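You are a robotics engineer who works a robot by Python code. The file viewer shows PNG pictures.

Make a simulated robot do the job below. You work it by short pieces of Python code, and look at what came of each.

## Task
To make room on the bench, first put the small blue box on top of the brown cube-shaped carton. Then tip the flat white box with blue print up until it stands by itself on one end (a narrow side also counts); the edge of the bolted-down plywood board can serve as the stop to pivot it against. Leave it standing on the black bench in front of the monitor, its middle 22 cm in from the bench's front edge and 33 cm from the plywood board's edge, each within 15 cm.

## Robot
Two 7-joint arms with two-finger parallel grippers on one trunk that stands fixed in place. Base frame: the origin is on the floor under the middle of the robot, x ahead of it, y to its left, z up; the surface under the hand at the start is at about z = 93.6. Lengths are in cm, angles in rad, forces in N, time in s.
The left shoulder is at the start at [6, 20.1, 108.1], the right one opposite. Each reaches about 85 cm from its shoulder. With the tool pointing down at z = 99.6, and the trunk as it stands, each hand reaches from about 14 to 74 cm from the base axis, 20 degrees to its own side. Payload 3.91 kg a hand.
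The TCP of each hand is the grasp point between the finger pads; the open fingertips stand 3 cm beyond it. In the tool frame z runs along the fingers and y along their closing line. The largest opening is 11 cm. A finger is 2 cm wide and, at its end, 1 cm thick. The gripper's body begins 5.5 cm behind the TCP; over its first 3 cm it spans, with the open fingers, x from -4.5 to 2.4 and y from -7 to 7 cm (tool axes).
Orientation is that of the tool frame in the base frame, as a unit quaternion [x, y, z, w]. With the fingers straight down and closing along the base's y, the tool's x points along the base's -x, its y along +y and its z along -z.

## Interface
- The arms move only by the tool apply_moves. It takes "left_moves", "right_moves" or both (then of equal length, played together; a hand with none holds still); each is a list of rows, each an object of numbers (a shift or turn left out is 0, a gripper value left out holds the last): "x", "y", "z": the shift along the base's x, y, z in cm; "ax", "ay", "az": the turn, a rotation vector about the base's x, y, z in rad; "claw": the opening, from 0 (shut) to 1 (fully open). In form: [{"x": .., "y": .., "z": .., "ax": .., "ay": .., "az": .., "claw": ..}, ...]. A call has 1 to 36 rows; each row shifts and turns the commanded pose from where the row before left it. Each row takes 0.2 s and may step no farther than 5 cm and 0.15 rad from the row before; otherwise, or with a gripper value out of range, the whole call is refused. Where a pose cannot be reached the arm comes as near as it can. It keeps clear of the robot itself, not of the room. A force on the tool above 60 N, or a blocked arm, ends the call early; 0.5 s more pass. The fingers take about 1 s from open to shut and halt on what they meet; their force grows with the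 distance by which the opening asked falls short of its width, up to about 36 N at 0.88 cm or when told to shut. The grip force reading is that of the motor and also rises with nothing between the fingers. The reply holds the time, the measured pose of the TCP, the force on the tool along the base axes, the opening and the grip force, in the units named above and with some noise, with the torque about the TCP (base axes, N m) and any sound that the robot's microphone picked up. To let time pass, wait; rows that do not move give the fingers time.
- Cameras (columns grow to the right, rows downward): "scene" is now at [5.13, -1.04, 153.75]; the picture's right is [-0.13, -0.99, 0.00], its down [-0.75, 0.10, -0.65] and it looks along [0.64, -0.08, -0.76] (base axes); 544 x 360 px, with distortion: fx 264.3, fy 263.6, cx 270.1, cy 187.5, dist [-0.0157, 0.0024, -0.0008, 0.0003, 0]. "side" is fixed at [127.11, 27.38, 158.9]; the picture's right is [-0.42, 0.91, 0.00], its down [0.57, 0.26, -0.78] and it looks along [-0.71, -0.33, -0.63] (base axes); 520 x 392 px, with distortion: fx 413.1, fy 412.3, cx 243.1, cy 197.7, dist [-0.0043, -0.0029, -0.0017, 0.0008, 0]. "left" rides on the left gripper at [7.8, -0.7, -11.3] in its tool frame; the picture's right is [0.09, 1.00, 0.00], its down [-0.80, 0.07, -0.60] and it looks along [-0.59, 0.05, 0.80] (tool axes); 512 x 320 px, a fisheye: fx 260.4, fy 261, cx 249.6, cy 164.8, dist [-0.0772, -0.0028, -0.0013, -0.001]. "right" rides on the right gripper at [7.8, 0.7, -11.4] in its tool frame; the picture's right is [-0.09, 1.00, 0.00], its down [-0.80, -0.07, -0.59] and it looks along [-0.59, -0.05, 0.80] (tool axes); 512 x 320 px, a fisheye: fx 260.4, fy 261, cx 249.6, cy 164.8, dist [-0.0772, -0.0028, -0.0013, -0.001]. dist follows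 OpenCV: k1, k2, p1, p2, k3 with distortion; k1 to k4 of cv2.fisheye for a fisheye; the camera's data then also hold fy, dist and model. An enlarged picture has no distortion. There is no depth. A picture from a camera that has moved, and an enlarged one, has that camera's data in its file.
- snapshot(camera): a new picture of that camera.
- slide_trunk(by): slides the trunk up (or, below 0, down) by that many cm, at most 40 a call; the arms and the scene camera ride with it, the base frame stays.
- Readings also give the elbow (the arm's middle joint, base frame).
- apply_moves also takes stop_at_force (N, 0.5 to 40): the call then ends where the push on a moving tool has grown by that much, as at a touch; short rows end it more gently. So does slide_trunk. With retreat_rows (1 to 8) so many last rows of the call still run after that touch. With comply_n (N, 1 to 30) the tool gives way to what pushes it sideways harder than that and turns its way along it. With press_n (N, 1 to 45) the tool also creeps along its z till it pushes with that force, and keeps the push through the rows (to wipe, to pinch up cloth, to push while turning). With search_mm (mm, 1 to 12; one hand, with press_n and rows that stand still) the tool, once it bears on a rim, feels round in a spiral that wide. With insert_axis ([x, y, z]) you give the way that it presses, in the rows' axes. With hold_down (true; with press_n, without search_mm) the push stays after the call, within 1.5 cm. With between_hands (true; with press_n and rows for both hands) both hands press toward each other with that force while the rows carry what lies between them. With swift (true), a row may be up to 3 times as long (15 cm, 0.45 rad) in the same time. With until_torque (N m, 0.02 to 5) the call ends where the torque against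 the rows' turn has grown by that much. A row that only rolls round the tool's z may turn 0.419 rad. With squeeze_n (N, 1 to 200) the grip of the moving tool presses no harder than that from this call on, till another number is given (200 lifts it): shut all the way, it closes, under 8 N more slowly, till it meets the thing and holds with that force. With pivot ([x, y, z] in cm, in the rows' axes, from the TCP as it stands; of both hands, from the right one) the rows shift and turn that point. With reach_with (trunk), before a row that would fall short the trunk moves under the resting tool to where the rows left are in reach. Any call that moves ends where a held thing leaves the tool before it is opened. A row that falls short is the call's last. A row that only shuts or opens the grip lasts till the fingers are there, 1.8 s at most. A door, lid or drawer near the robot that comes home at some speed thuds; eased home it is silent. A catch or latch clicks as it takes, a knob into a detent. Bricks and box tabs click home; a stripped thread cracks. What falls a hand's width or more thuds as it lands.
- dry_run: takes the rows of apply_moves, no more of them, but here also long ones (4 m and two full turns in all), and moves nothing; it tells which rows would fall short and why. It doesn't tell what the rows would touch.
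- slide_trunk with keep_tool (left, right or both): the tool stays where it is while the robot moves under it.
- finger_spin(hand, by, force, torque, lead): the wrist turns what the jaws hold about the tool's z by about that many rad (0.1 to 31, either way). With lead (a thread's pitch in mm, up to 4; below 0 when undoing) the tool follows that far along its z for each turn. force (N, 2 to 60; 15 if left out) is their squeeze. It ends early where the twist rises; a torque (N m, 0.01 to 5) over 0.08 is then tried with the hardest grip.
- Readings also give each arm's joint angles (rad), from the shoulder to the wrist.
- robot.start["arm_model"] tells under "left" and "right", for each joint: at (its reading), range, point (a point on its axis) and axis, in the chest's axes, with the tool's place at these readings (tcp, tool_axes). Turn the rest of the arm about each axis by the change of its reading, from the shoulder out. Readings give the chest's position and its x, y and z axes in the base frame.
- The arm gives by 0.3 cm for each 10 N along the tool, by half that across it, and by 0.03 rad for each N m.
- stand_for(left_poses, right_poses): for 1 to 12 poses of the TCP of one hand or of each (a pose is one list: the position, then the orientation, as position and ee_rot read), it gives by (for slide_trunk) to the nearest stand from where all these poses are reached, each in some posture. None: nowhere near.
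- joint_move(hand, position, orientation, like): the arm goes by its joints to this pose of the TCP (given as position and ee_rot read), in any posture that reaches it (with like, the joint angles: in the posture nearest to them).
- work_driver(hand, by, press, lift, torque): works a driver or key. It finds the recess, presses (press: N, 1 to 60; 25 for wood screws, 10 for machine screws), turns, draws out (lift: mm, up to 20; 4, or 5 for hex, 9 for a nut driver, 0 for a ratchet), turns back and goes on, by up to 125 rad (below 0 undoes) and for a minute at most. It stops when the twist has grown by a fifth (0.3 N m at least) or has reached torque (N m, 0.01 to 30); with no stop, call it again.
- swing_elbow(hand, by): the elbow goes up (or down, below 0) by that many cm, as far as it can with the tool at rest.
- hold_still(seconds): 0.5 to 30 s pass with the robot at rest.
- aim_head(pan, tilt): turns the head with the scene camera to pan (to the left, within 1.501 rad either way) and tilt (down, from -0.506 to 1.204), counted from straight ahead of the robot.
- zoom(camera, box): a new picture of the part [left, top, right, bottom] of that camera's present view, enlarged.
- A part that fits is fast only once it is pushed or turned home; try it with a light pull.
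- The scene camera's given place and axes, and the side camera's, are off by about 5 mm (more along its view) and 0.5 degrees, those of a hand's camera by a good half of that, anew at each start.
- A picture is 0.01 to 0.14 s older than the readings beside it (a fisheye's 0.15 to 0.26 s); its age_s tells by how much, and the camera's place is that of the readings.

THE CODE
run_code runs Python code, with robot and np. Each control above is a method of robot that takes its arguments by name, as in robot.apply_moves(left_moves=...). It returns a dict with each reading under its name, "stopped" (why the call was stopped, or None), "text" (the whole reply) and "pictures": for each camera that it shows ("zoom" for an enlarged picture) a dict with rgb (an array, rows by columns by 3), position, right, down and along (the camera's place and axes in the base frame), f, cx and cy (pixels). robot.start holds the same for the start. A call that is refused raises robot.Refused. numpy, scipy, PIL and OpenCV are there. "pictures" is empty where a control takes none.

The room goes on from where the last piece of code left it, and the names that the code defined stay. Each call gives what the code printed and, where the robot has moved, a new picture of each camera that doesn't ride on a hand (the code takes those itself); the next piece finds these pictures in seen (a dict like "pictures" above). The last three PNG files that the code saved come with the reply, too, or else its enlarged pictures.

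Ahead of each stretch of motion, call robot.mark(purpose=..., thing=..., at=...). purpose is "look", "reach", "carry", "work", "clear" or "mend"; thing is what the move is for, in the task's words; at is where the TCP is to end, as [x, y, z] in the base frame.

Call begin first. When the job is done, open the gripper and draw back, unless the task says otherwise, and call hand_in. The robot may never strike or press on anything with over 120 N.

Request:
begin()

```text
The code runs in /workdir/runs/start0.
time: 0.0
left_position: [36.38, 10.08, 128.74]
left_ee_rot: [-0.001, 1.0, 0.0, -0.001]
left_wrist_force: [0.4, 0.3, 0.7]
left_wrist_torque: [0.01, -0.05, 0.01]
left_gripper_width: 11.03
left_gripper_force: 0.1
left_joint angles: [-0.677, 0.213, -0.019, 1.285, -0.283, 1.852, 0.609]
left_elbow: [11.75, 27.31, 140.71]
right_position: [40.28, -18.66, 123.82]
right_ee_rot: [0.0, 1.0, 0.0, 0.0]
right_wrist_force: [-0.5, -0.7, 0.3]
right_wrist_torque: [-0.03, 0.03, 0.0]
right_gripper_width: 10.99
right_gripper_force: 0.0
right_joint angles: [-0.682, 0.18, -0.361, 1.393, -0.271, 1.688, 0.304]
right_elbow: [10.8, -27.84, 140.54]
trunk travel left (down, up): [-52.5, 6.5]
chest position: [0.23, -0.0, 108.01]
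chest axes: [[1.0, 0.0004, -0.0013], [-0.0004, 1.0, 0.0002], [0.0013, -0.0002, 1.0]]
head pan, tilt: [-0.127, 0.862]
at 0 s; pictures: scene, side
```

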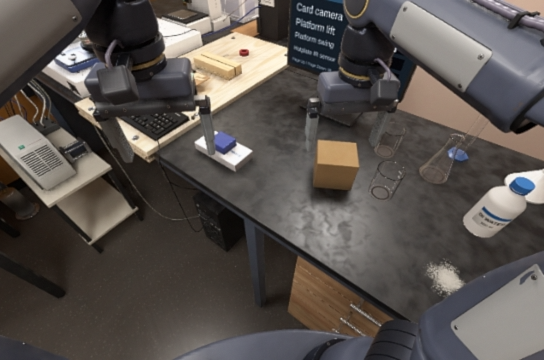

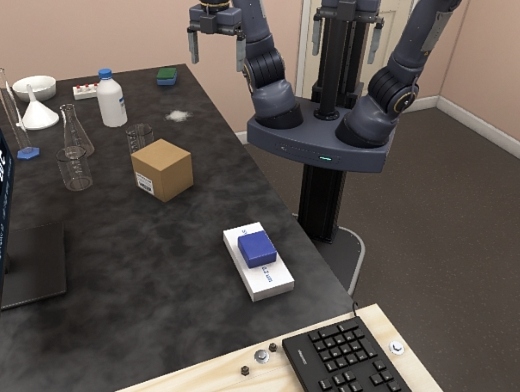

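```python
import numpy as np, cv2
from PIL import Image
print(robot.start.keys())
for k,v in robot.start['pictures'].items():
    print(k,{a:(b if a!='rgb' else b.shape) for a,b in v.items()})
print(robot.start['arm_model'])
Z={}
r=robot.zoom(camera='scene',box=[165,100,285,190]); Z['sc_box']=r['pictures']['zoom']
print({a:(b if a!='rgb' else b.shape) for a,b in Z['sc_box'].items()})
r=robot.zoom(camera='side',box=[200,205,330,315]); Z['sd_box']=r['pictures']['zoom']
print({a:(b if a!='rgb' else b.shape) for a,b in Z['sd_box'].items()})
```

```text
dict_keys(['stopped', 'text', 'time', 'left_position', 'left_ee_rot', 'left_wrist_force', 'left_wrist_torque', 'left_gripper_width', 'left_gripper_force', 'left_joint angles', 'left_elbow', 'right_position', 'right_ee_rot', 'right_wrist_force', 'right_wrist_torque', 'right_gripper_width', 'right_gripper_force', 'right_joint angles', 'right_elbow', 'trunk travel left (down, up)', 'chest position', 'chest axes', 'head pan, tilt', 'pictures', 'arm_model'])
scene {'position': array([  5.13,  -1.04, 153.75]), 'right': array([-0.1264, -0.992 ,  0.    ]), 'down': array([-0.7539,  0.0961, -0.6499]), 'along': array([ 0.6447, -0.0822, -0.76  ]), 'f': 264.3, 'cx': 270.1, 'cy': 187.5, 'fy': 263.6, 'dist': array([-0.0157,  0.0024, -0.0008,  0.0003,  0.    ]), 'model': 'radial', 'age_s': 0.044, 'rgb': (360, 544, 3)}
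right {'position': array([ 32.61, -18.11, 135.09]), 'right': array([8.600e-02, 9.963e-01, 9.000e-04]), 'down': array([ 0.8011, -0.0696,  0.5944]), 'along': array([ 0.5922, -0.0505, -0.8041]), 'f': 260.4, 'cx': 249.6, 'cy': 164.8, 'fy': 261.0, 'dist': array([-0.0772, -0.0028, -0.0013, -0.001 ]), 'model': 'fisheye', 'age_s': 0.222, 'rgb': (320, 512, 3)}
left {'position': array([ 28.57,   9.38, 140.18]), 'right': array([-0.0889,  0.996 , -0.    ]), 'down': array([0.8016, 0.0716, 0.5935]), 'along': array([ 0.5912,  0.0527, -0.8048]), 'f': 260.4, 'cx': 249.6, 'cy': 164.8, 'fy': 261.0, 'dist': array([-0.0772, -0.0028, -0.0013, -0.001 ]), 'model': 'fisheye', 'age_s': 0.216, 'rgb': (320, 512, 3)}
side {'position': array([127.11,  27.38, 158.9 ]), 'right': array([-0.4189,  0.908 ,  0.    ]), 'down': array([ 0.5678,  0.2619, -0.7804]), 'along': array([-0.7086, -0.3269, -0.6253]), 'f': 413.1, 'cx': 243.1, 'cy': 197.7, 'fy': 412.3, 'dist': array([-0.0043, -0.0029, -0.0017,  0.0008,  0.    ]), 'model': 'radial', 'age_s': 0.025, 'rgb': (392, 520, 3)}
{'left': {'at': [-0.67701, 0.21345, -0.01885, 1.28474, -0.28239, 1.85179, 0.60842], 'range': [[-2.25147, 2.25147], [-1.46608, 2.05949], [-2.56563, 2.56563], [0.03491, 2.6529], [-2.86234, 2.86234], [-2.00713, 2.00713], [-3.00197, 3.00197]], 'point': [[5.88, 14.64, -15.09], [5.86, 20.16, 0.03], [7.52, 22.29, 9.8], [11.39, 27.28, 32.6], [19.26, 21.8, 35.39], [35.99, 10.16, 41.3], [36.0, 10.16, 34.3]], 'axis': [[-0.0012, 0.343, 0.9393], [0.6269, 0.7321, -0.2665], [-0.1638, -0.2106, -0.9638], [0.6124, 0.7442, -0.2667], [-0.7882, 0.5487, -0.2787], [0.5711, 0.8209, 0.0009], [-0.0017, 0.0001, 1.0]], 'slides': [False, False, False, False, False, False, False], 'tcp': [36.02, 10.16, 20.8], 'tool_axes': [[-1.0, -0.0005, -0.0017], [-0.0005, 1.0, -0.0001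], [0.0017, -0.0001, -1.0]]}, 'right': {'at': [-0.68173, 0.17959, -0.36181, 1.3933, -0.27018, 1.68861, 0.30351], 'range': [[-2.25147, 2.25147], [-1.46608, 2.05949], [-2.56563, 2.56563], [0.03491, 2.6529], [-2.86234, 2.86234], [-2.00713, 2.00713], [-3.00197, 3.00197]], 'point': [[5.88, -14.61, -15.09], [5.86, -20.12, 0.03], [7.25, -22.47, 9.8], [10.5, -27.95, 32.59], [19.96, -24.98, 33.78], [40.06, -18.66, 36.32], [40.07, -18.67, 29.32]], 'axis': [[0.0012, 0.3428, -0.9394], [-0.6305, 0.7294, 0.2653], [0.1375, -0.2315, 0.9631], [-0.3192, 0.9101, 0.2643], [0.9472, 0.2975, 0.1196], [-0.2996, 0.9541, -0.0008], [0.0023, -0.0001, -1.0]], 'slides': [False, False, False, False, False, False, False], 'tcp': [40.1, -18.67, 15.82], 'tool_axes': [[-1.0, -0.0008, -0.0023], [-0.0008, 1.0, -0.0001], [0.0023, -0.0001, -1.0]]}}
{'position': array([  5.13,  -1.04, 153.75]), 'right': array([-0.1264, -0.992 ,  0.    ]), 'down': array([-0.7539,  0.0961, -0.6499]), 'along': array([ 0.6447, -0.0822, -0.76  ]), 'f': 1045.4, 'cx': 450.9, 'cy': 348.1, 'age_s': 0.044, 'rgb': (358, 544, 3)}
{'position': array([127.11,  27.38, 158.9 ]), 'right': array([-0.4189,  0.908 ,  0.    ]), 'down': array([ 0.5678,  0.2619, -0.7804]), 'along': array([-0.7086, -0.3269, -0.6253]), 'f': 1464.3, 'cx': 182.3, 'cy': -26.1, 'age_s': 0.025, 'rgb': (392, 520, 3)}
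at 0 s; pictures: 002_zoom.png, 003_zoom.png
```

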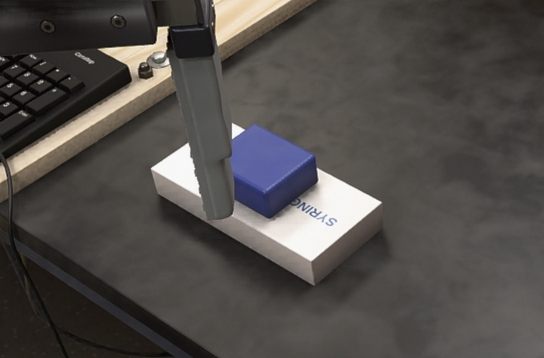

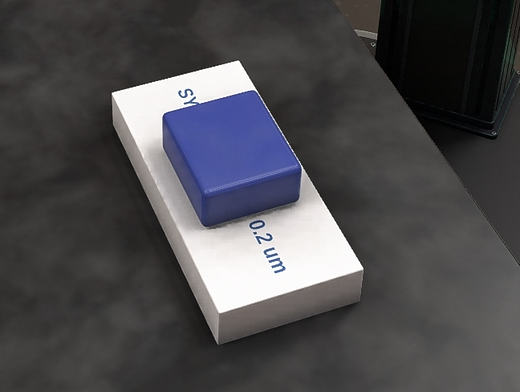

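```python
r=robot.zoom(camera='scene',box=[285,115,405,205]); Z['sc_cart']=r['pictures']['zoom']
r=robot.zoom(camera='side',box=[105,120,225,210]); Z['sd_cart']=r['pictures']['zoom']
r=robot.zoom(camera='side',box=[150,250,430,392]); Z['sd_board']=r['pictures']['zoom']
```

```text
at 0 s; pictures: 004_zoom.png, 005_zoom.png, 006_zoom.png
```

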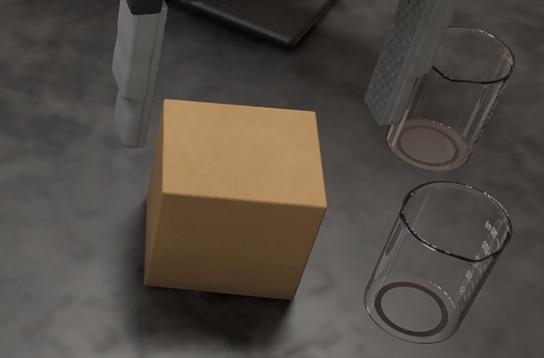

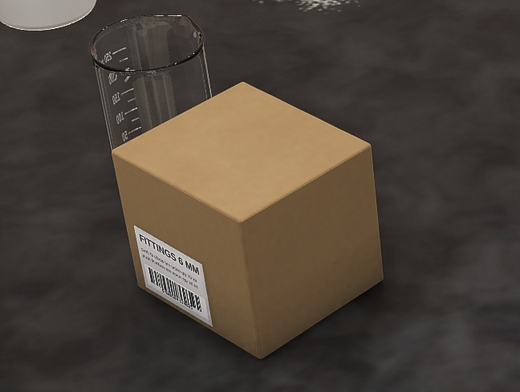

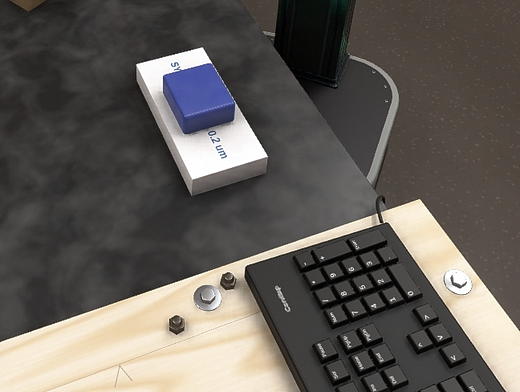

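```python
def save(p,name,s=2):
    im=Image.fromarray(np.asarray(p['rgb']).astype('uint8'))
    im=im.resize((im.width*s,im.height*s),Image.LANCZOS); im.save(name)
save(robot.start['pictures']['left'],'l0.png'); save(robot.start['pictures']['right'],'r0.png'); save(robot.start['pictures']['scene'],'s0.png')
```

```text
at 0 s; pictures: l0.png, r0.png, s0.png
```

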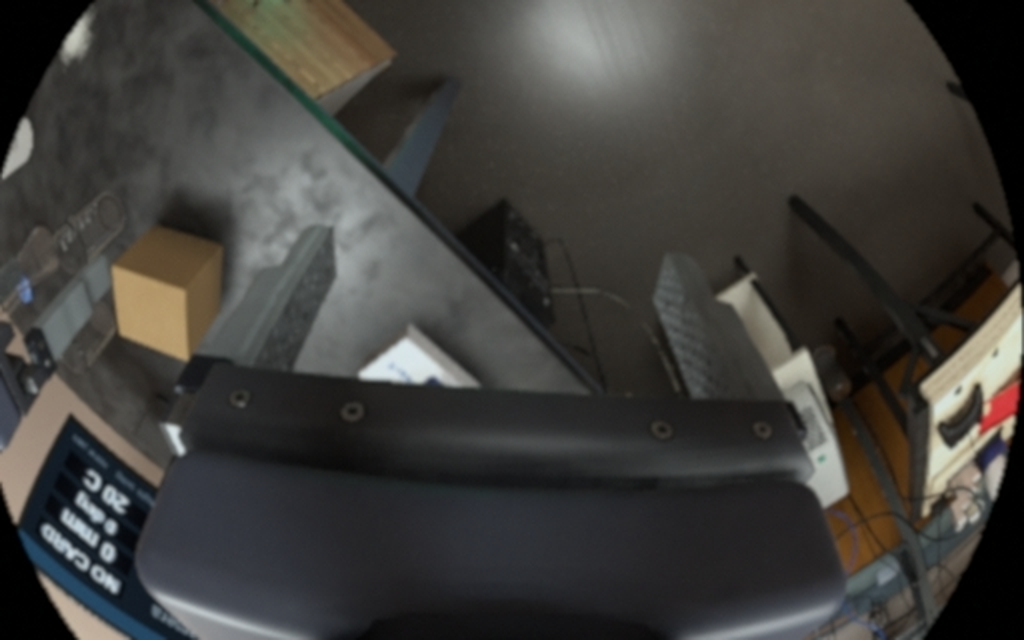

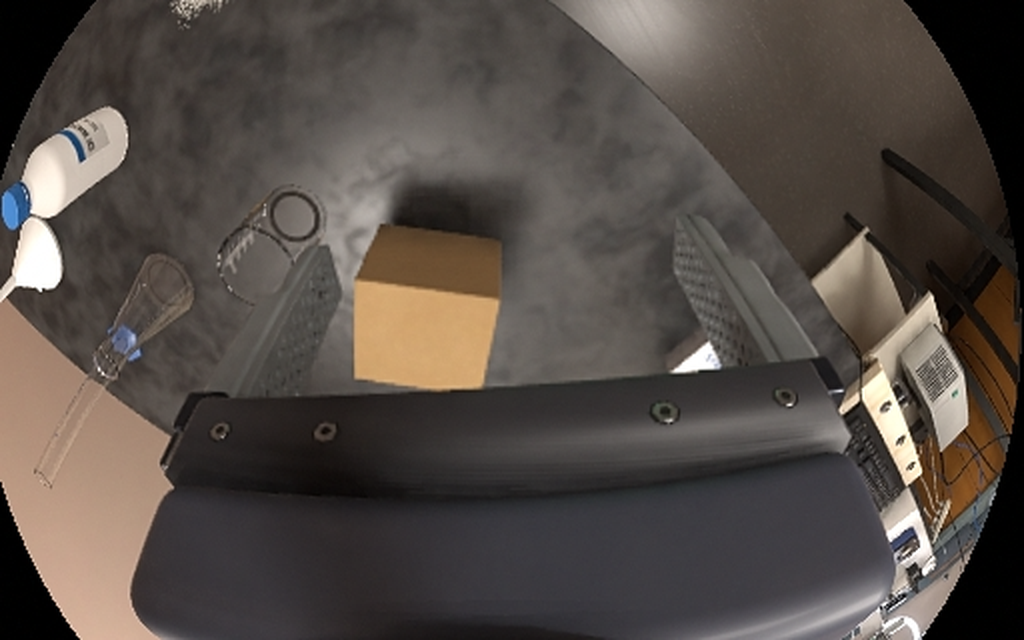

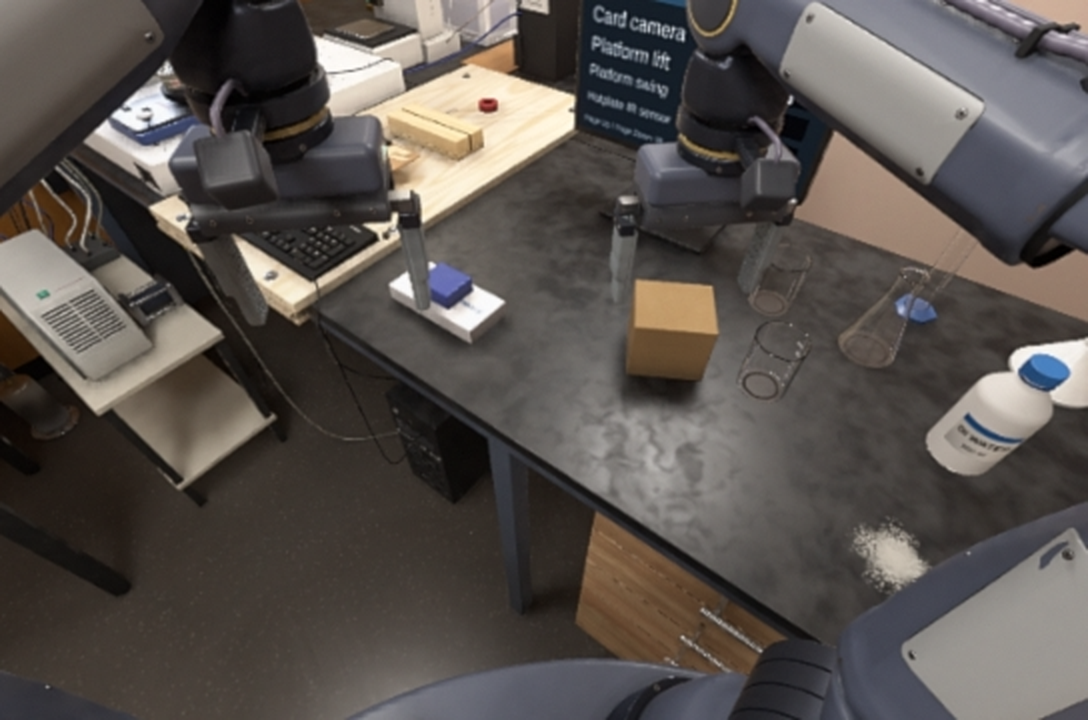

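```python
def ray(p,u,v):
    fx=p['f']; fy=p.get('fy',fx); K=np.array([[fx,0,p['cx']],[0,fy,p['cy']],[0,0,1.]])
    pt=np.array([[[u,v]]],float)
    if p.get('model')=='fisheye':
        n=cv2.fisheye.undistortPoints(pt,K,np.array(p['dist'],float))[0,0]
    elif p.get('dist') is not None:
        n=cv2.undistortPoints(pt,K,np.array(p['dist'],float))[0,0]
    else: n=[(u-p['cx'])/fx,(v-p['cy'])/fy]
    d=n[0]*np.array(p['right'])+n[1]*np.array(p['down'])+np.array(p['along'])
    return np.array(p['position'],float),d/np.linalg.norm(d)
def proj(p,X):
    X=np.atleast_2d(X)-np.array(p['position'])
    c=np.stack([X@p['right'],X@p['down'],X@p['along']],1)
    fx=p['f']; fy=p.get('fy',fx); K=np.array([[fx,0,p['cx']],[0,fy,p['cy']],[0,0,1.]])
    if p.get('model')=='fisheye':
        return cv2.fisheye.projectPoints(c[:,None,:],np.zeros(3),np.zeros(3),K,np.array(p['dist'],float))[0][:,0]
    d=np.array(p['dist'],float) if p.get('dist') is not None else np.zeros(5)
    return cv2.projectPoints(c,np.zeros(3),np.zeros(3),K,d)[0][:,0]
def tri(*rs):
    A=np.zeros((3,3));b=np.zeros(3)
    for o,d in rs:
        M=np.eye(3)-np.outer(d,d);A+=M;b+=M@o
    X=np.linalg.solve(A,b)
    e=[np.linalg.norm(np.cross(X-o,d)) for o,d in rs]
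    return X.round(2),np.round(e,2)
def onz(p,u,v,z):
    o,d=ray(p,u,v); return (o+d*(z-o[2])/d[2]).round(2)
a,b=Z['sc_box'],Z['sd_box']
# white top corners
for n,p,q in [('near right (scene)',(313,262),(239,61)),('far right',(382,202),(111,92)),('near left',(151,168),(363,268)),('far left',(234,123),(218,314)),
  ('blue near right top',(266,192),(257,91)),('blue far right top',(316,154),(162,113)),('blue far left top',(254,124),(203,196))]:
    print(n,tri(ray(a,*p),ray(b,*q)))
print('bot near left',tri(ray(a,158,194),ray(b,361,300)))
a,b=Z['sc_cart'],Z['sd_cart']
for n,p,q in [('c near left',(162,193),(371,144)),('c near right',(326,207),(243,82)),('c far right',(315,112),(112,151)),('c far left',(165,99),(241,221)),('c bot near left',(144,284),(384,279))]:
    print(n,tri(ray(a,*p),ray(b,*q)))
```

```text
near right (scene) (array([63.37,  2.08, 96.95]), array([0.17, 0.17]))
far right (array([69.44, -3.81, 97.11]), array([0.22, 0.22]))
near left (array([76.02, 14.88, 97.16]), array([0.32, 0.32]))
far left (array([81.83,  8.49, 96.66]), array([0.06, 0.06]))
blue near right top (array([68.43,  5.25, 99.96]), array([0.12, 0.12]))
blue far right top (array([ 72.51,   1.12, 100.05]), array([0.2, 0.2]))
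blue far left top (array([77.25,  5.95, 99.93]), array([0.32, 0.32]))
bot near left (array([75.92, 14.92, 94.38]), array([0.28, 0.28]))
c near left (array([ 54.33, -20.28, 103.93]), array([0.13, 0.13]))
c near right (array([ 51.58, -30.82, 103.93]), array([0.06, 0.06]))
c far right (array([ 61.08, -33.32, 103.96]), array([0.02, 0.02]))
c far left (array([ 63.88, -22.78, 104.  ]), array([0.03, 0.03]))
c bot near left (array([ 54.36, -20.24,  94.4 ]), array([0.12, 0.12]))
at 0 s; pictures: none, as the robot has not moved
```

```python
r=robot.zoom(camera='scene',box=[125,95,225,175]); Z['sc_b1']=r['pictures']['zoom']
r=robot.zoom(camera='scene',box=[195,30,315,120]); Z['sc_b2']=r['pictures']['zoom']
r=robot.zoom(camera='side',box=[0,180,280,392]); Z['sd_b2']=r['pictures']['zoom']
```

```text
at 0 s; pictures: 007_zoom.png, 008_zoom.png, 009_zoom.png
```

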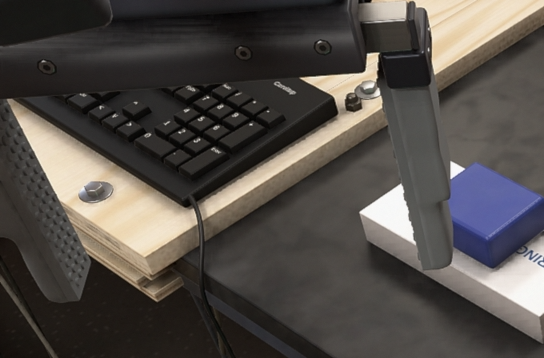

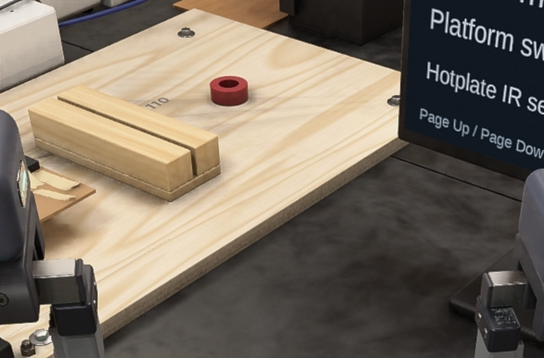

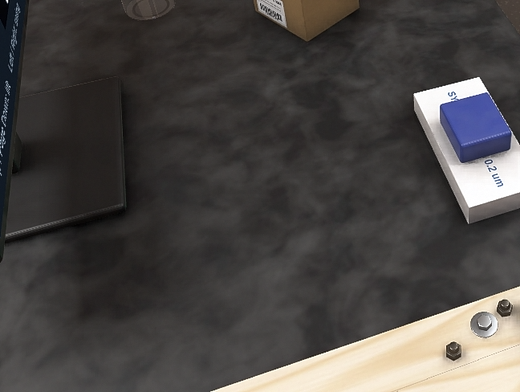

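```python
S=robot.start['pictures']
print('board corner top',tri(ray(Z['sc_b1'],146,259),ray(Z['sd_board'],420,199)))
print('bolt',tri(ray(Z['sc_b1'],95,187),ray(Z['sd_board'],458,279)))
print('bolt2',tri(ray(Z['sc_b1'],368,86),ray(Z['sd_board'],207,294)))
print('nut',tri(ray(Z['sc_b1'],353,97),ray(Z['sd_board'],228,277)))
print('keyb corner',tri(ray(Z['sc_b1'],334,97),ray(Z['sd_board'],246,266)),tri(ray(Z['sc_b1'],186,197),ray(Z['sd_board'],390,224)))
for z in (94.0,):
    print('board bottom edge',[onz(Z['sc_b1'],*p,z) for p in [(152,276),(250,215),(385,125)]],[onz(Z['sc_b2'],*p,z) for p in [(105,335),(250,246),(405,147)]])
    print('bench front',[onz(S['scene'],*p,z) for p in [(160,157),(250,217),(300,249),(400,312)]])
    print('bench front side',[onz(S['side'],*p,z) for p in [(355,302),(300,222),(240,142),(188,66)]])
    print('mon base',[onz(Z['sd_b2'],*p,z+1) for p in [(122,78),(126,205),(5,238),(20,92)]])
    print('beakers',onz(Z['sc_cart'],411,308,z),onz(Z['sc_cart'],430,145,z))
for z in (96,):
    print('board top edge',[onz(Z['sd_board'],*p,z) for p in [(420,199),(245,259),(0,343)]],[onz(Z['sd_b2'],*p,z) for p in [(210,391)]],[onz(Z['sc_b2'],*p,z) for p in [(105,320),(400,137)]])
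    print('monitor low left',onz(Z['sc_b2'],399,139,100))
```

```text
board corner top (array([73.89, 30.27, 96.05]), array([0.34, 0.34]))
bolt (array([81.84, 35.05, 96.81]), array([0.42, 0.42]))
bolt2 (array([92.76, 15.19, 96.91]), array([0.34, 0.34]))
nut (array([90.7 , 16.27, 97.3 ]), array([0.28, 0.28]))
keyb corner (array([89.54, 17.5 , 98.19]), array([0.29, 0.29])) (array([79.13, 28.01, 97.31]), array([0.15, 0.15]))
board bottom edge [array([74.35, 30.99, 94.  ]), array([80.58, 24.58, 94.  ]), array([91.15, 14.62, 94.  ])] [array([96.16, 10.04, 94.  ]), array([111.18,  -5.5 ,  94.  ]), array([132.24, -26.41,  94.  ])]
bench front [array([73.63, 26.99, 94.  ]), array([46.02, -0.75, 94.  ]), array([ 34.89, -12.32,  94.  ]), array([ 17.6 , -30.51,  94.  ])]
bench front side [array([73.63, 26.25, 94.  ]), array([56.27,  9.36, 94.  ]), array([ 29.48, -18.69,  94.  ]), array([-16.73, -64.32,  94.  ])]
mon base [array([ 80.3 , -39.64,  95.  ]), array([ 95.36, -24.82,  95.  ]), array([103.66, -32.91,  95.  ]), array([ 87.53, -49.18,  95.  ])]
beakers [ 49.83 -39.3   94.  ] [ 66.85 -48.02  94.  ]
board top edge [array([73.99, 29.95, 96.  ]), array([87.61, 16.5 , 96.  ]), array([103.79,   0.52,  96.  ])] [array([107.77,  -3.64,  96.  ])] [array([95.66,  9.71, 96.  ]), array([130.66, -25.41,  96.  ])]
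monitor low left [121.49 -23.53 100.  ]
at 0 s; pictures: none, as the robot has not moved
```

```python
r=robot.zoom(camera='side',box=[170,0,270,80]); Z['sd_rg']=r['pictures']['zoom']
r=robot.zoom(camera='scene',box=[290,55,420,160]); Z['sc_rg']=r['pictures']['zoom']
r=robot.zoom(camera='scene',box=[75,45,230,175]); Z['sc_lg']=r['pictures']['zoom']
from scipy.spatial.transform import Rotation as Rot, Slerp
def draw(p,pts,name,s=2,lines=[],col=(255,0,0)):
    im=cv2.resize(np.asarray(p['rgb']).astype('uint8'),None,fx=s,fy=s,interpolation=cv2.INTER_CUBIC)
    uv=(proj(p,np.array(pts,float))+0.5)*s-0.5
    for q in uv: cv2.circle(im,(int(round(q[0])),int(round(q[1]))),2,col,-1)
    for i,j in lines: cv2.line(im,tuple(int(round(x)) for x in uv[i]),tuple(int(round(x)) for x in uv[j]),(0,255,0),1,cv2.LINE_AA)
    Image.fromarray(im).save(name)
def toolpts(st,h):
    P=np.array(st[h+'_position']);R=Rot.from_quat(st[h+'_ee_rot']);w=st[h+'_gripper_width']/2
    L=[[x,s*y,3] for s in(1,-1) for y in (w,w+1) for x in (1,-1)]+[[7.8,0.7 if h=='right' else -0.7,-11.35]]+[[x,y,-5.5] for x in(-4.5,2.4) for y in (-7,7)]
    return P+R.apply(L)
draw(Z['sd_rg'],toolpts(robot.start,'right'),'a.png');draw(Z['sc_rg'],toolpts(robot.start,'right'),'b.png');draw(Z['sc_lg'],toolpts(robot.start,'left'),'c.png')
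```

```text
at 0 s; pictures: a.png, b.png, c.png
```

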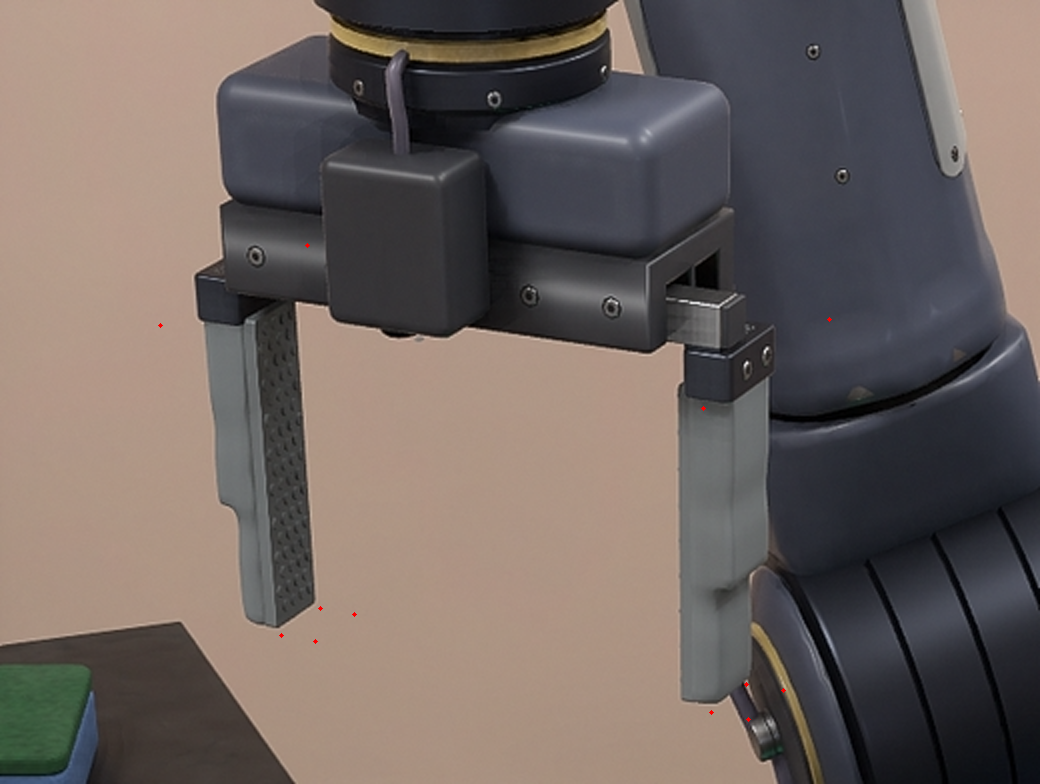

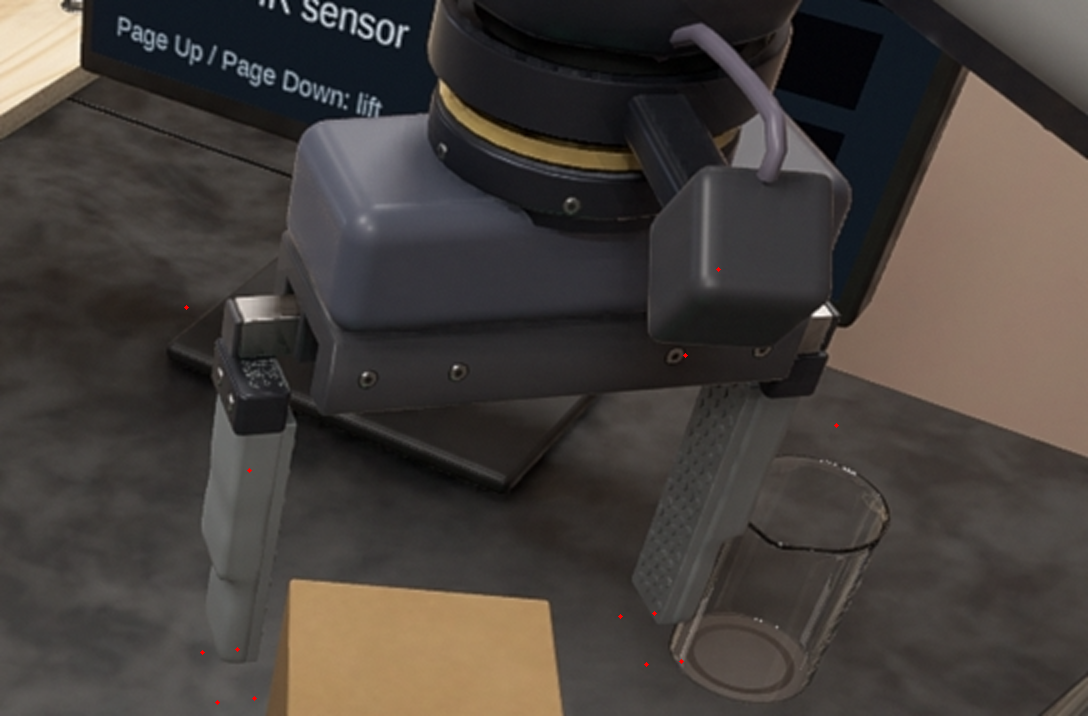

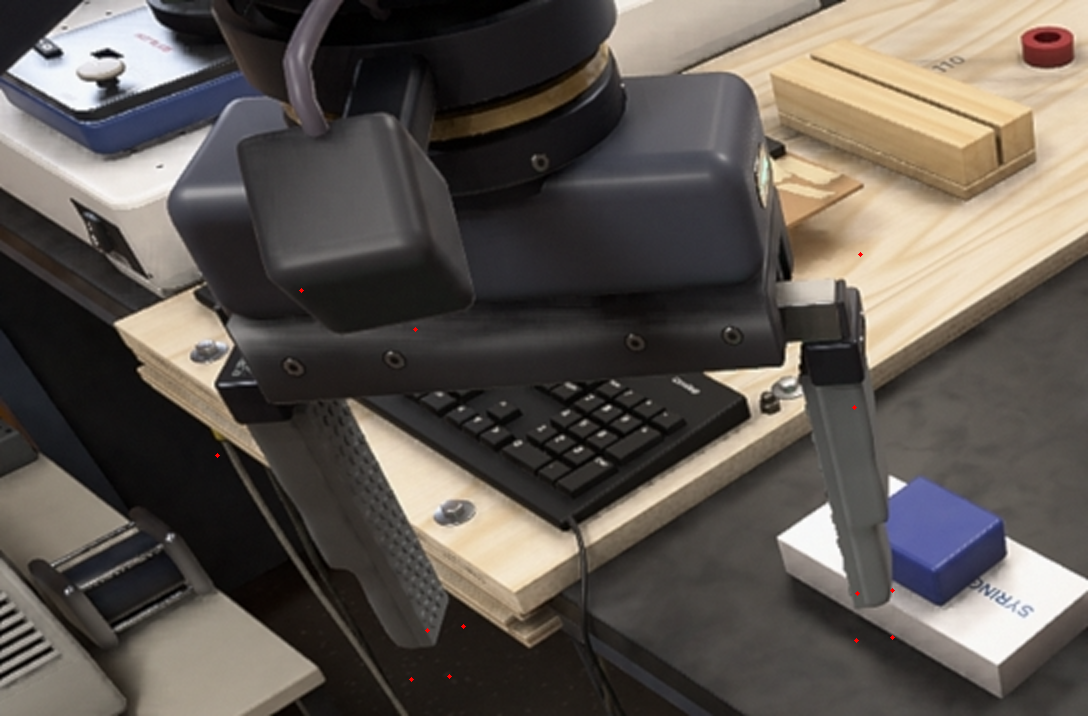

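```python
r=robot.zoom(camera='scene',box=[185,122,265,177]); Z['sc_w']=r['pictures']['zoom']
r=robot.zoom(camera='side',box=[205,215,315,305]); Z['sd_w']=r['pictures']['zoom']
save(Z['sc_w'],'a.png');save(Z['sd_w'],'b.png')
r=robot.zoom(camera='right',box=[160,100,280,205]); Z['r_c']=r['pictures']['zoom']
save(Z['r_c'],'c.png')
print({a:(b if a!='rgb' else b.shape) for a,b in Z['r_c'].items()})
```

```text
{'position': array([ 32.61, -18.11, 135.09]), 'right': array([8.600e-02, 9.963e-01, 9.000e-04]), 'down': array([ 0.8011, -0.0696,  0.5944]), 'along': array([ 0.5922, -0.0505, -0.8041]), 'f': 1038.5, 'cx': 386.7, 'cy': 310.3, 'age_s': 0.222, 'rgb': (512, 512, 3)}
at 0 s; pictures: a.png, b.png, c.png
```

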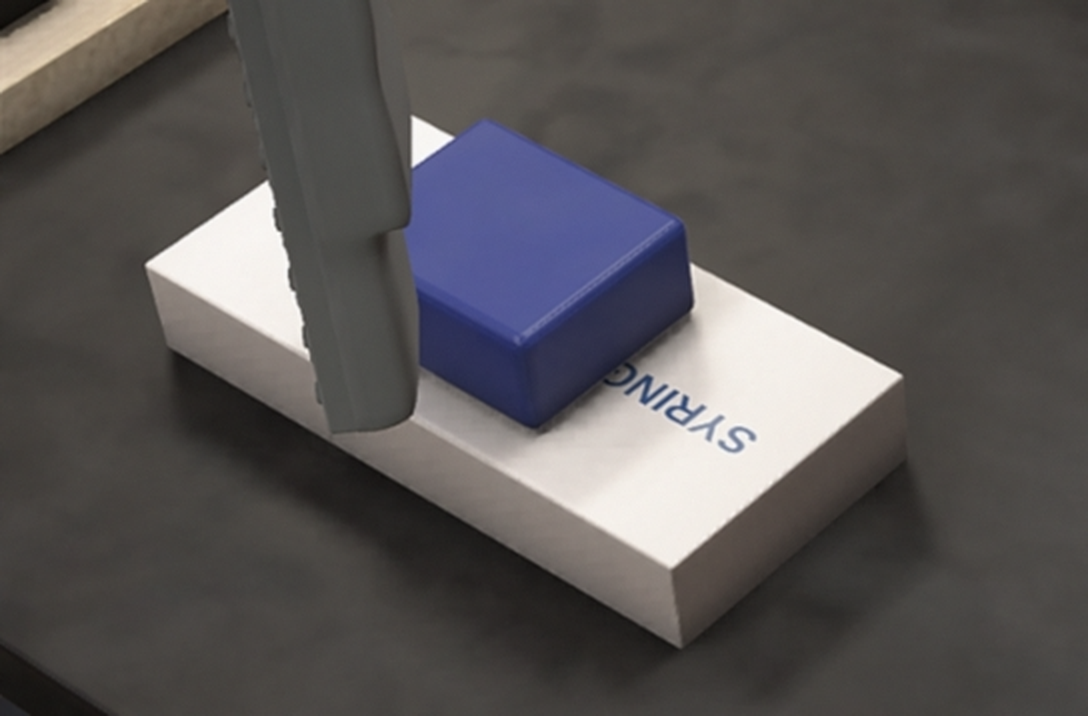

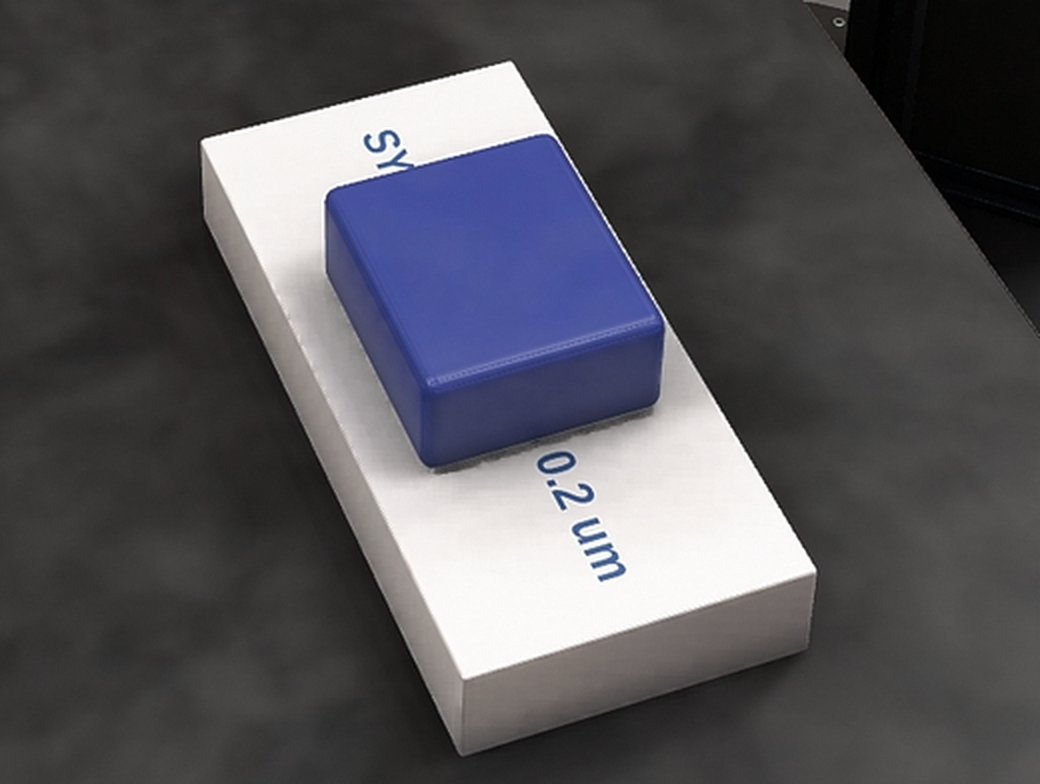

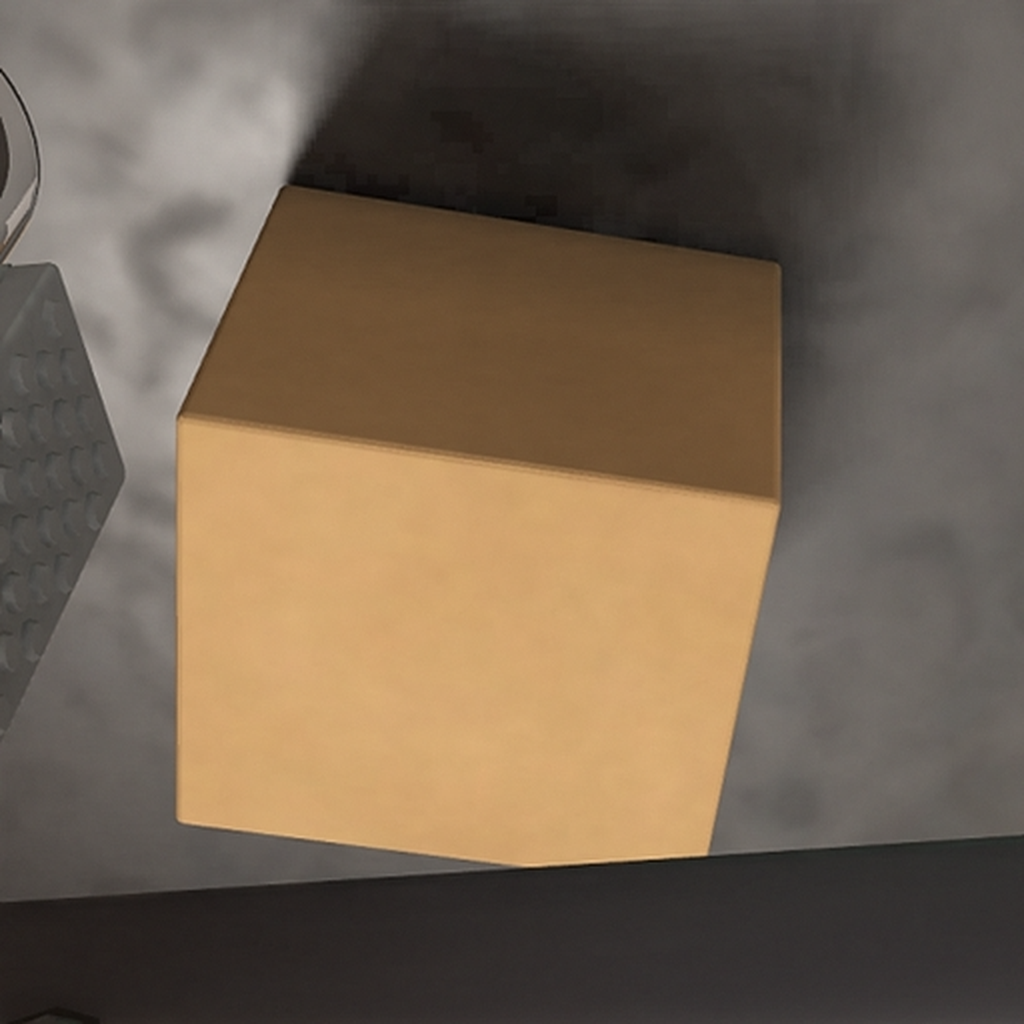

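```python
from scipy.optimize import least_squares
def corr(p,c):
    # c: 3 shifts (camera axes, cm), 3 turns (camera axes, rad)
    A=np.stack([p['right'],p['down'],p['along']],1)
    U,_,Vt=np.linalg.svd(A);A=U@Vt
    B=A@Rot.from_rotvec(c[3:6]).as_matrix()
    q=dict(p);q['position']=np.array(p['position'])+A@c[:3];q['right'],q['down'],q['along']=B.T
    return q
def corner(b,z0,s):  # b: cx,cy,yaw,L,W,H ; s: (+-1 along heading, +-1 left of heading, 0/1)
    c,sn=np.cos(b[2]),np.sin(b[2]);l,w=s[0]*b[3]/2,s[1]*b[4]/2
    return np.array([b[0]+c*l-sn*w,b[1]+sn*l+c*w,z0+s[2]*b[5]])
def h2(u,v): return ((u+.5)/2-.5,(v+.5)/2-.5)
def tp(st,h,x,sy,z=3):
    return np.array(st[h+'_position'])+Rot.from_quat(st[h+'_ee_rot']).apply([x,sy*st[h+'_gripper_width']/2,z])
OBS=[] # (pic, cam, kind, spec, uv, sigma)
def add(pic,cam,kind,spec,uv,sg=1.0): OBS.append((pic,cam,kind,spec,uv,sg))
for s,uv in [((1,1,1),(145,264)),((1,1,0),(168,346)),((-1,1,1),(673,569)),((-1,1,0),(682,649)),((-1,-1,1),(904,376)),((-1,-1,0),(907,459))]: add(Z['sc_w'],'scene','w',s,h2(*uv))
for s,uv in [((1,1,1),(817,569)),((1,1,0),(808,647)),((-1,1,1),(512,60)),((-1,-1,1),(200,141)),((-1,-1,0),(204,218)),((1,-1,1),(463,680)),((1,-1,0),(463,757))]: add(Z['sd_w'],'side','w',s,h2(*uv))
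for s,uv in [((-1,1,1),(524,342)),((-1,-1,1),(686,221)),((1,-1,1),(485,116)),((-1,1,0),(537,432)),((-1,-1,0),(696,308))]: add(Z['sc_w'],'scene','b',s,h2(*uv),2)
for s,uv in [((-1,1,1),(553,131)),((-1,-1,1),(323,190)),((1,-1,1),(428,390)),((1,1,1),(666,322)),((1,-1,0),(427,471)),((1,1,0),(660,405)),((-1,-1,0),(325,275))]: add(Z['sd_w'],'side','b',s,h2(*uv),2)
for s,uv in [((-1,1,1),(162,193)),((-1,-1,1),(327,207)),((1,-1,1),(315,111.5)),((1,1,1),(164.5,99)),((-1,1,0),(144,284.5)),((-1,-1,0),(293,299))]: add(Z['sc_cart'],'scene','c',s,uv)
for s,uv in [((-1,1,1),(371.5,144)),((-1,-1,1),(243,81.5)),((1,-1,1),(111.5,151)),((1,1,1),(241,221)),((-1,1,0),(384,279.5)),((1,1,0),(261,360)),((1,-1,0),(138,285))]: add(Z['sd_cart'],'side','c',s,uv)
for s,uv in [((-1,1,1),(781,502)),((-1,-1,1),(177,415)),((1,-1,1),(176,823)),((-1,1,0),(782,263)),((-1,-1,0),(285,183))]: add(Z['r_c'],'right','c',s,h2(*uv))
st=robot.start
for X,uv in [(tp(st,'right',-1,-1),(277,628)),(tp(st,'right',1,-1),(315,602)),(tp(st,'right',-1,1),(682,700))]: add(Z['sd_rg'],'side','p',X,h2(*uv),2.5)
for X,uv in [(tp(st,'right',1,1),(257,661)),(tp(st,'right',-1,-1),(631,581)),(tp(st,'right',1,-1),(660,624))]: add(Z['sc_rg'],'scene','p',X,h2(*uv),2.5)
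for X,uv in [(tp(st,'left',-1,1),(449,596)),(tp(st,'left',1,1),(436,646)),(tp(st,'left',1,-1),(853,607))]: add(Z['sc_lg'],'scene','p',X,h2(*uv),2.5)
for X,uv in [(tp(st,'right',1,-1),(55,262)),(tp(st,'right',-1,-1),(127,472))]: add(Z['r_c'],'right','p',X,h2(*uv),8)
CAMS=['scene','side','right','left']
def unpack(x):
    C={c:x[6*i:6*i+6] for i,c in enumerate(CAMS)};o=24
    return C,x[o],x[o+1:o+7],x[o+7:o+13],x[o+13:o+19]
def res(x,zs=0.3):
    C,z0,w,b,c=unpack(x);R=[]
    for pic,cam,kind,spec,uv,sg in OBS:
        X={'w':lambda:corner(w,z0,spec),'b':lambda:corner(b,z0+w[5],spec),'c':lambda:corner(c,z0,spec),'p':lambda:spec}[kind]()
        R+=list((proj(corr(pic,C[cam]),X)[0]-uv)/sg)
    for k in CAMS:
        f=1 if k in('scene','side') else .6
        R+=list(C[k][:3]/(f*np.array([.4,.4,.7])))+list(C[k][3:]/(f*.007))
    R.append((z0-93.6)/zs)
    return np.array(R)
x0=np.r_[np.zeros(24),93.6,72.6,5.4,.79,18,8.5,3,72.8,5.6,.79,6.8,5.8,3,57.7,-26.8,-.25,9.9,10.9,9.6]
np.set_printoptions(precision=3,suppress=True,linewidth=150)
for zs in(5,.1):
    sol=least_squares(res,x0,args=(zs,));C,z0,W,B,CT=unpack(sol.x)
    sd=np.sqrt(np.diag(np.linalg.inv(sol.jac.T@sol.jac)))
    print(sol.cost,C,'\n',z0,W,B,CT,'\n',sd[24:]);
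print(sol.fun.round(1))
```

```text
18.312715411790784 {'scene': array([-0.185,  0.706,  0.728, -0.003,  0.003,  0.004]), 'side': array([ 0.394, -0.166,  0.775, -0.002,  0.004, -0.   ]), 'right': array([ 0.008,  0.046,  0.08 , -0.001, -0.005, -0.001]), 'left': array([ 0., -0.,  0., -0., -0., -0.])} 
 93.76499871199421 [71.788  5.705  0.788 17.875  8.414  2.716] [71.793  5.676  0.795  6.658  5.763  2.88 ] [ 56.76  -26.413  -0.26    9.837  10.847   9.604] 
 [0.13  0.171 0.115 0.003 0.073 0.042 0.036 0.174 0.116 0.008 0.077 0.064 0.055 0.106 0.079 0.003 0.049 0.045 0.051]
18.81587365639434 {'scene': array([-0.154,  0.682,  0.679, -0.004,  0.002,  0.004]), 'side': array([ 0.369, -0.11 ,  0.561, -0.003,  0.005, -0.   ]), 'right': array([ 0.004,  0.045,  0.088, -0.   , -0.005, -0.001]), 'left': array([ 0.,  0., -0., -0.,  0., -0.])} 
 93.66094698497979 [71.849  5.746  0.788 17.914  8.433  2.724] [71.852  5.716  0.795  6.673  5.775  2.886] [ 56.795 -26.437  -0.26    9.854  10.867   9.633] 
 [0.079 0.16  0.108 0.003 0.063 0.038 0.035 0.164 0.109 0.008 0.076 0.063 0.055 0.1   0.075 0.003 0.046 0.041 0.042]
[-0.2  0.1 -0.1  0.  -1.  -0.2  0.4  0.5 -0.1 -0.8  1.2 -1.4  0.2  0.6 -0.1  0.8 -0.4  0.6  0.6 -0.7  0.1 -0.5  0.7 -1.3 -0.4 -0.6 -0.7  0.9 -0.
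 -0.6  0.3 -0.   0.1  1.2  0.4  0.5 -0.9  0.2  0.4  0.4  0.2 -0.5 -0.3 -0.3  0.1  0.9 -0.4  0.5  0.1  0.6  0.  -0.4 -0.3  0.3 -0.2 -0.2 -0.6 -0.1
  0.4  1.   0.1  0.9 -0.1  0.4 -0.2  0.  -0.1 -0.5 -0.4  0.2 -0.4  0.   0.3 -0.4  0.4  1.   0.2  0.7  0.4 -0.4  0.2 -0.2 -0.1 -0.2 -1.   0.1  0.5
 -0.3  0.7 -0.5 -1.  -0.3  0.5  0.1 -0.3 -0.5 -0.6  0.3  0.6  0.   0.2 -0.  -0.2  0.3  0.3 -0.5  0.3  0.3 -0.4  1.7  1.  -0.6  0.3  0.5  0.9 -0.3
  0.8 -0.4  0.6 -0.   0.   0.2  0.2 -0.1 -1.1 -0.2  0.   0.  -0.  -0.   0.  -0.   0.6]
at 0 s; pictures: none, as the robot has not moved
```

```python
R0=Rot.from_quat([0,1,0,0])
def ori(psi,phi): return Rot.from_euler('z',psi,degrees=True)*Rot.from_euler('y',-phi,degrees=True)*R0
def hd(psi): return np.array([np.cos(np.radians(psi)),np.sin(np.radians(psi)),0])
def bez(P,s):
    P=[np.array(p,float) for p in P]
    while len(P)>1: P=[(1-s)*a+s*b for a,b in zip(P[:-1],P[1:])]
    return P[0]
def ss(t): t=np.clip(t,0,1); return t*t*(3-2*t)
def torows(start,poses,claws=None):
    p,R=start;rows=[]
    for i,(q,Q) in enumerate(poses):
        d=q-p;a=(Q*R.inv()).as_rotvec()
        row=dict(zip(['x','y','z','ax','ay','az'],map(float,np.r_[d,a])))
        if claws is not None and claws[i] is not None: row['claw']=float(claws[i])
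        rows.append(row);p,R=q,Q
    return rows
def chk(rows):
    return len(rows),round(max(np.linalg.norm([r.get(k,0) for k in 'xyz']) for r in rows),2),round(max(np.linalg.norm([r.get(k,0) for k in('ax','ay','az')]) for r in rows),3)
def cur(st,h): return np.array(st[h+'_position'],float),Rot.from_quat(st[h+'_ee_rot'])
def curve(start,ctrl,Rend,n,rs=(0,.85)):
    sl=Slerp([0,1],Rot.concatenate([start[1],Rend]));out=[]
    for i in range(1,n+1):
        t=i/n
        out.append((bez([start[0]]+ctrl,ss(t)),sl(float(ss((t-rs[0])/(rs[1]-rs[0]))))))
    return out
PH=35
Rb=ori(45.5,PH);zt=Rb.apply([0,0,1])
Pb=np.array([B[0],B[1],z0+W[5]+0.6+3*np.cos(np.radians(PH))+np.sin(np.radians(PH))])-1.15*hd(45.5)
print(Pb)
sR=cur(robot.start,'right')
posesR=curve(sR,[np.array([54,-9,120.]),Pb-11*zt+[0,0,2],Pb],Rb,18,(0,.8))
rowsR=torows(sR,posesR,[1-.2*ss(i/10) for i in range(1,19)])
print(chk(rowsR));print(np.array([p for p,_ in posesR]).round(1))
print(robot.dry_run(right_moves=rowsR)['text'])
```

```text
[ 71.046   4.895 100.016]
(18, np.float64(4.01), np.float64(0.103))
[[ 40.6 -18.4 123.7]
 [ 41.7 -17.7 123.4]
 [ 43.3 -16.5 122.9]
 [ 45.4 -15.  122.1]
 [ 47.9 -13.3 121.1]
 [ 50.6 -11.3 119.9]
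 [ 53.5  -9.2 118.3]
 [ 56.4  -7.  116.6]
 [ 59.1  -4.9 114.6]
 [ 61.8  -3.  112.5]
 [ 64.1  -1.1 110.3]
 [ 66.1   0.5 108.1]
 [ 67.7   1.9 106. ]
 [ 69.    3.  104.1]
 [ 69.9   3.8 102.4]
 [ 70.6   4.4 101.1]
 [ 70.9   4.8 100.3]
 [ 71.    4.9 100. ]]
every row is in reach
at 0 s; pictures: scene, side
```

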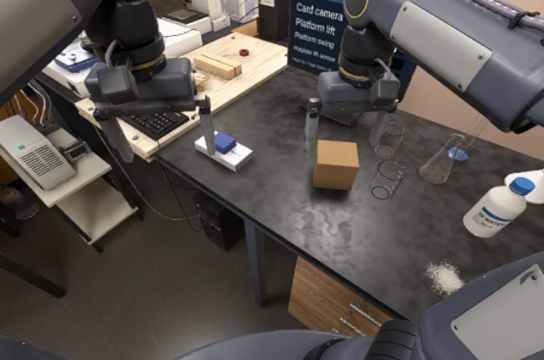

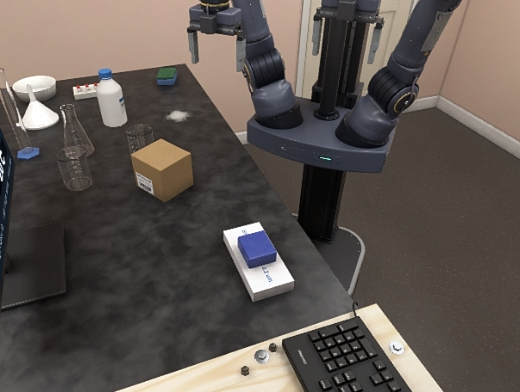

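```python
def boxR(psi,th): # box axes: x to the far end, y across, z its top; th lifts the near end
    return Rot.from_euler('z',psi,degrees=True)*Rot.from_euler('y',th,degrees=True)
psi0=np.degrees(W[2]);PW=35
E0=np.array([W[0],W[1],z0])+W[3]/2*hd(psi0)      # middle of the far bottom edge
Pw=np.array([W[0],W[1],z0+0.4+3*np.cos(np.radians(PW))+np.sin(np.radians(PW))])-7.0*hd(psi0)
Rw=ori(psi0,PW)
rel_p=boxR(psi0,0).inv().apply(Pw-E0);rel_R=boxR(psi0,0).inv()*Rw
def hand(E,psi,th): 
    Q=boxR(psi,th);return E+Q.apply(rel_p),Q*rel_R
print(E0,Pw,rel_p)
sL=cur(robot.start,'left')
for psi1,tgt in[(90,(66,-8.5)),(100,(67,-9.5)),(110,(67.3,-10.2))]:
    E1=np.array([*tgt,z0])-W[5]/2*hd(psi1)
    ps=[(Pw-8*Rw.apply([0,0,1]),Rw),(Pw,Rw)]
    for i in range(1,19):
        th=5*i;s=ss(th/70)
        ps.append(hand(E0+(E1-E0)*s,psi0+(psi1-psi0)*s,th))
    ps.append((ps[-1][0]-7*ps[-1][1].apply([0,0,1]),ps[-1][1]))
    print(psi1,[round(float(np.linalg.norm(p-20.5*R.apply([0,0,1])-[6,20.1,108.1])),1) for p,R in ps])
    print(np.array([p for p,R in ps[1::3]]).round(1).tolist())
    print(robot.dry_run(left_moves=torows(sL,ps))['text'])
Rc=ori(np.degrees(CT[2]),PH)
Pc=np.array([CT[0],CT[1],Pb[2]+CT[5]-W[5]])-1.15*hd(np.degrees(CT[2]))
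print(Pc,robot.dry_run(right_moves=torows(sR,[(Pb,Rb),(Pb+[-2,-2,9],Rb),(Pc+[0,0,4],Rc),(Pc,Rc),(Pc-10*Rc.apply([0,0,1]),Rc)]))['text'])
```

```text
[78.165 12.097 93.661] [66.913  0.783 97.092] [-15.957   0.      3.431]
90 [59.6, 59.7, 60.8, 62.5, 64.4, 66.3, 68.1, 69.7, 70.7, 71.3, 71.3, 70.9, 69.9, 68.7, 67.3, 66.0, 64.9, 63.9, 63.0, 62.2, 62.6]
[[66.9, 0.8, 97.1], [67.5, -1.7, 101.1], [67.8, -7.3, 104.6], [67.5, -12.1, 107.4], [66.5, -13.6, 109.2], [66.0, -10.7, 110.0], [66.0, -6.4, 109.6]]
left hand would fall short: row 6, 7, 8, 9, 10, 11, 12, 13, 14, 15, 16, 17, 18 (row 6: joint 4 at its end (1 is at the shoulder); short by 1.2 cm and 0.052 rad; another posture of the arm reaches the last pose; with reach_with the robot looks for a place from which the rows are in reach)
100 [59.6, 59.7, 60.9, 62.8, 65.0, 67.2, 69.4, 71.2, 72.4, 73.0, 73.0, 72.3, 71.1, 69.5, 67.7, 66.0, 64.4, 62.9, 61.5, 60.2, 59.5]
[[66.9, 0.8, 97.1], [67.9, -2.0, 101.1], [69.1, -8.1, 104.6], [69.5, -13.0, 107.4], [68.4, -14.5, 109.2], [67.4, -11.6, 110.0], [66.6, -7.5, 109.6]]
left hand would fall short: row 6, 7, 8, 9, 10, 11, 12, 13, 14, 15, 16, 17, 18 (row 6: joint 4 at its end (1 is at the shoulder); short by 2.2 cm and 0.105 rad; another posture of the arm reaches the last pose; with reach_with the robot looks for a place from which the rows are in reach)
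110 [59.6, 59.7, 61.0, 63.0, 65.5, 68.0, 70.4, 72.4, 73.7, 74.3, 74.1, 73.2, 71.7, 69.7, 67.6, 65.4, 63.4, 61.4, 59.6, 57.8, 56.1]
[[66.9, 0.8, 97.1], [68.2, -2.3, 101.1], [70.1, -8.6, 104.6], [71.0, -13.5, 107.4], [69.8, -15.0, 109.2], [68.0, -12.2, 110.0], [66.6, -8.3, 109.6]]
left hand would fall short: row 6, 7, 8, 9, 10, 11, 12, 13, 14, 15, 16, 17, 18 (row 6: joint 4 at its end (1 is at the shoulder); short by 2.8 cm and 0.122 rad; another posture of the arm reaches the last pose; with reach_with the robot looks for a place from which the rows are in reach)
[ 55.684 -26.141 106.925] every row is in reach
at 0 s; pictures: scene, side
```

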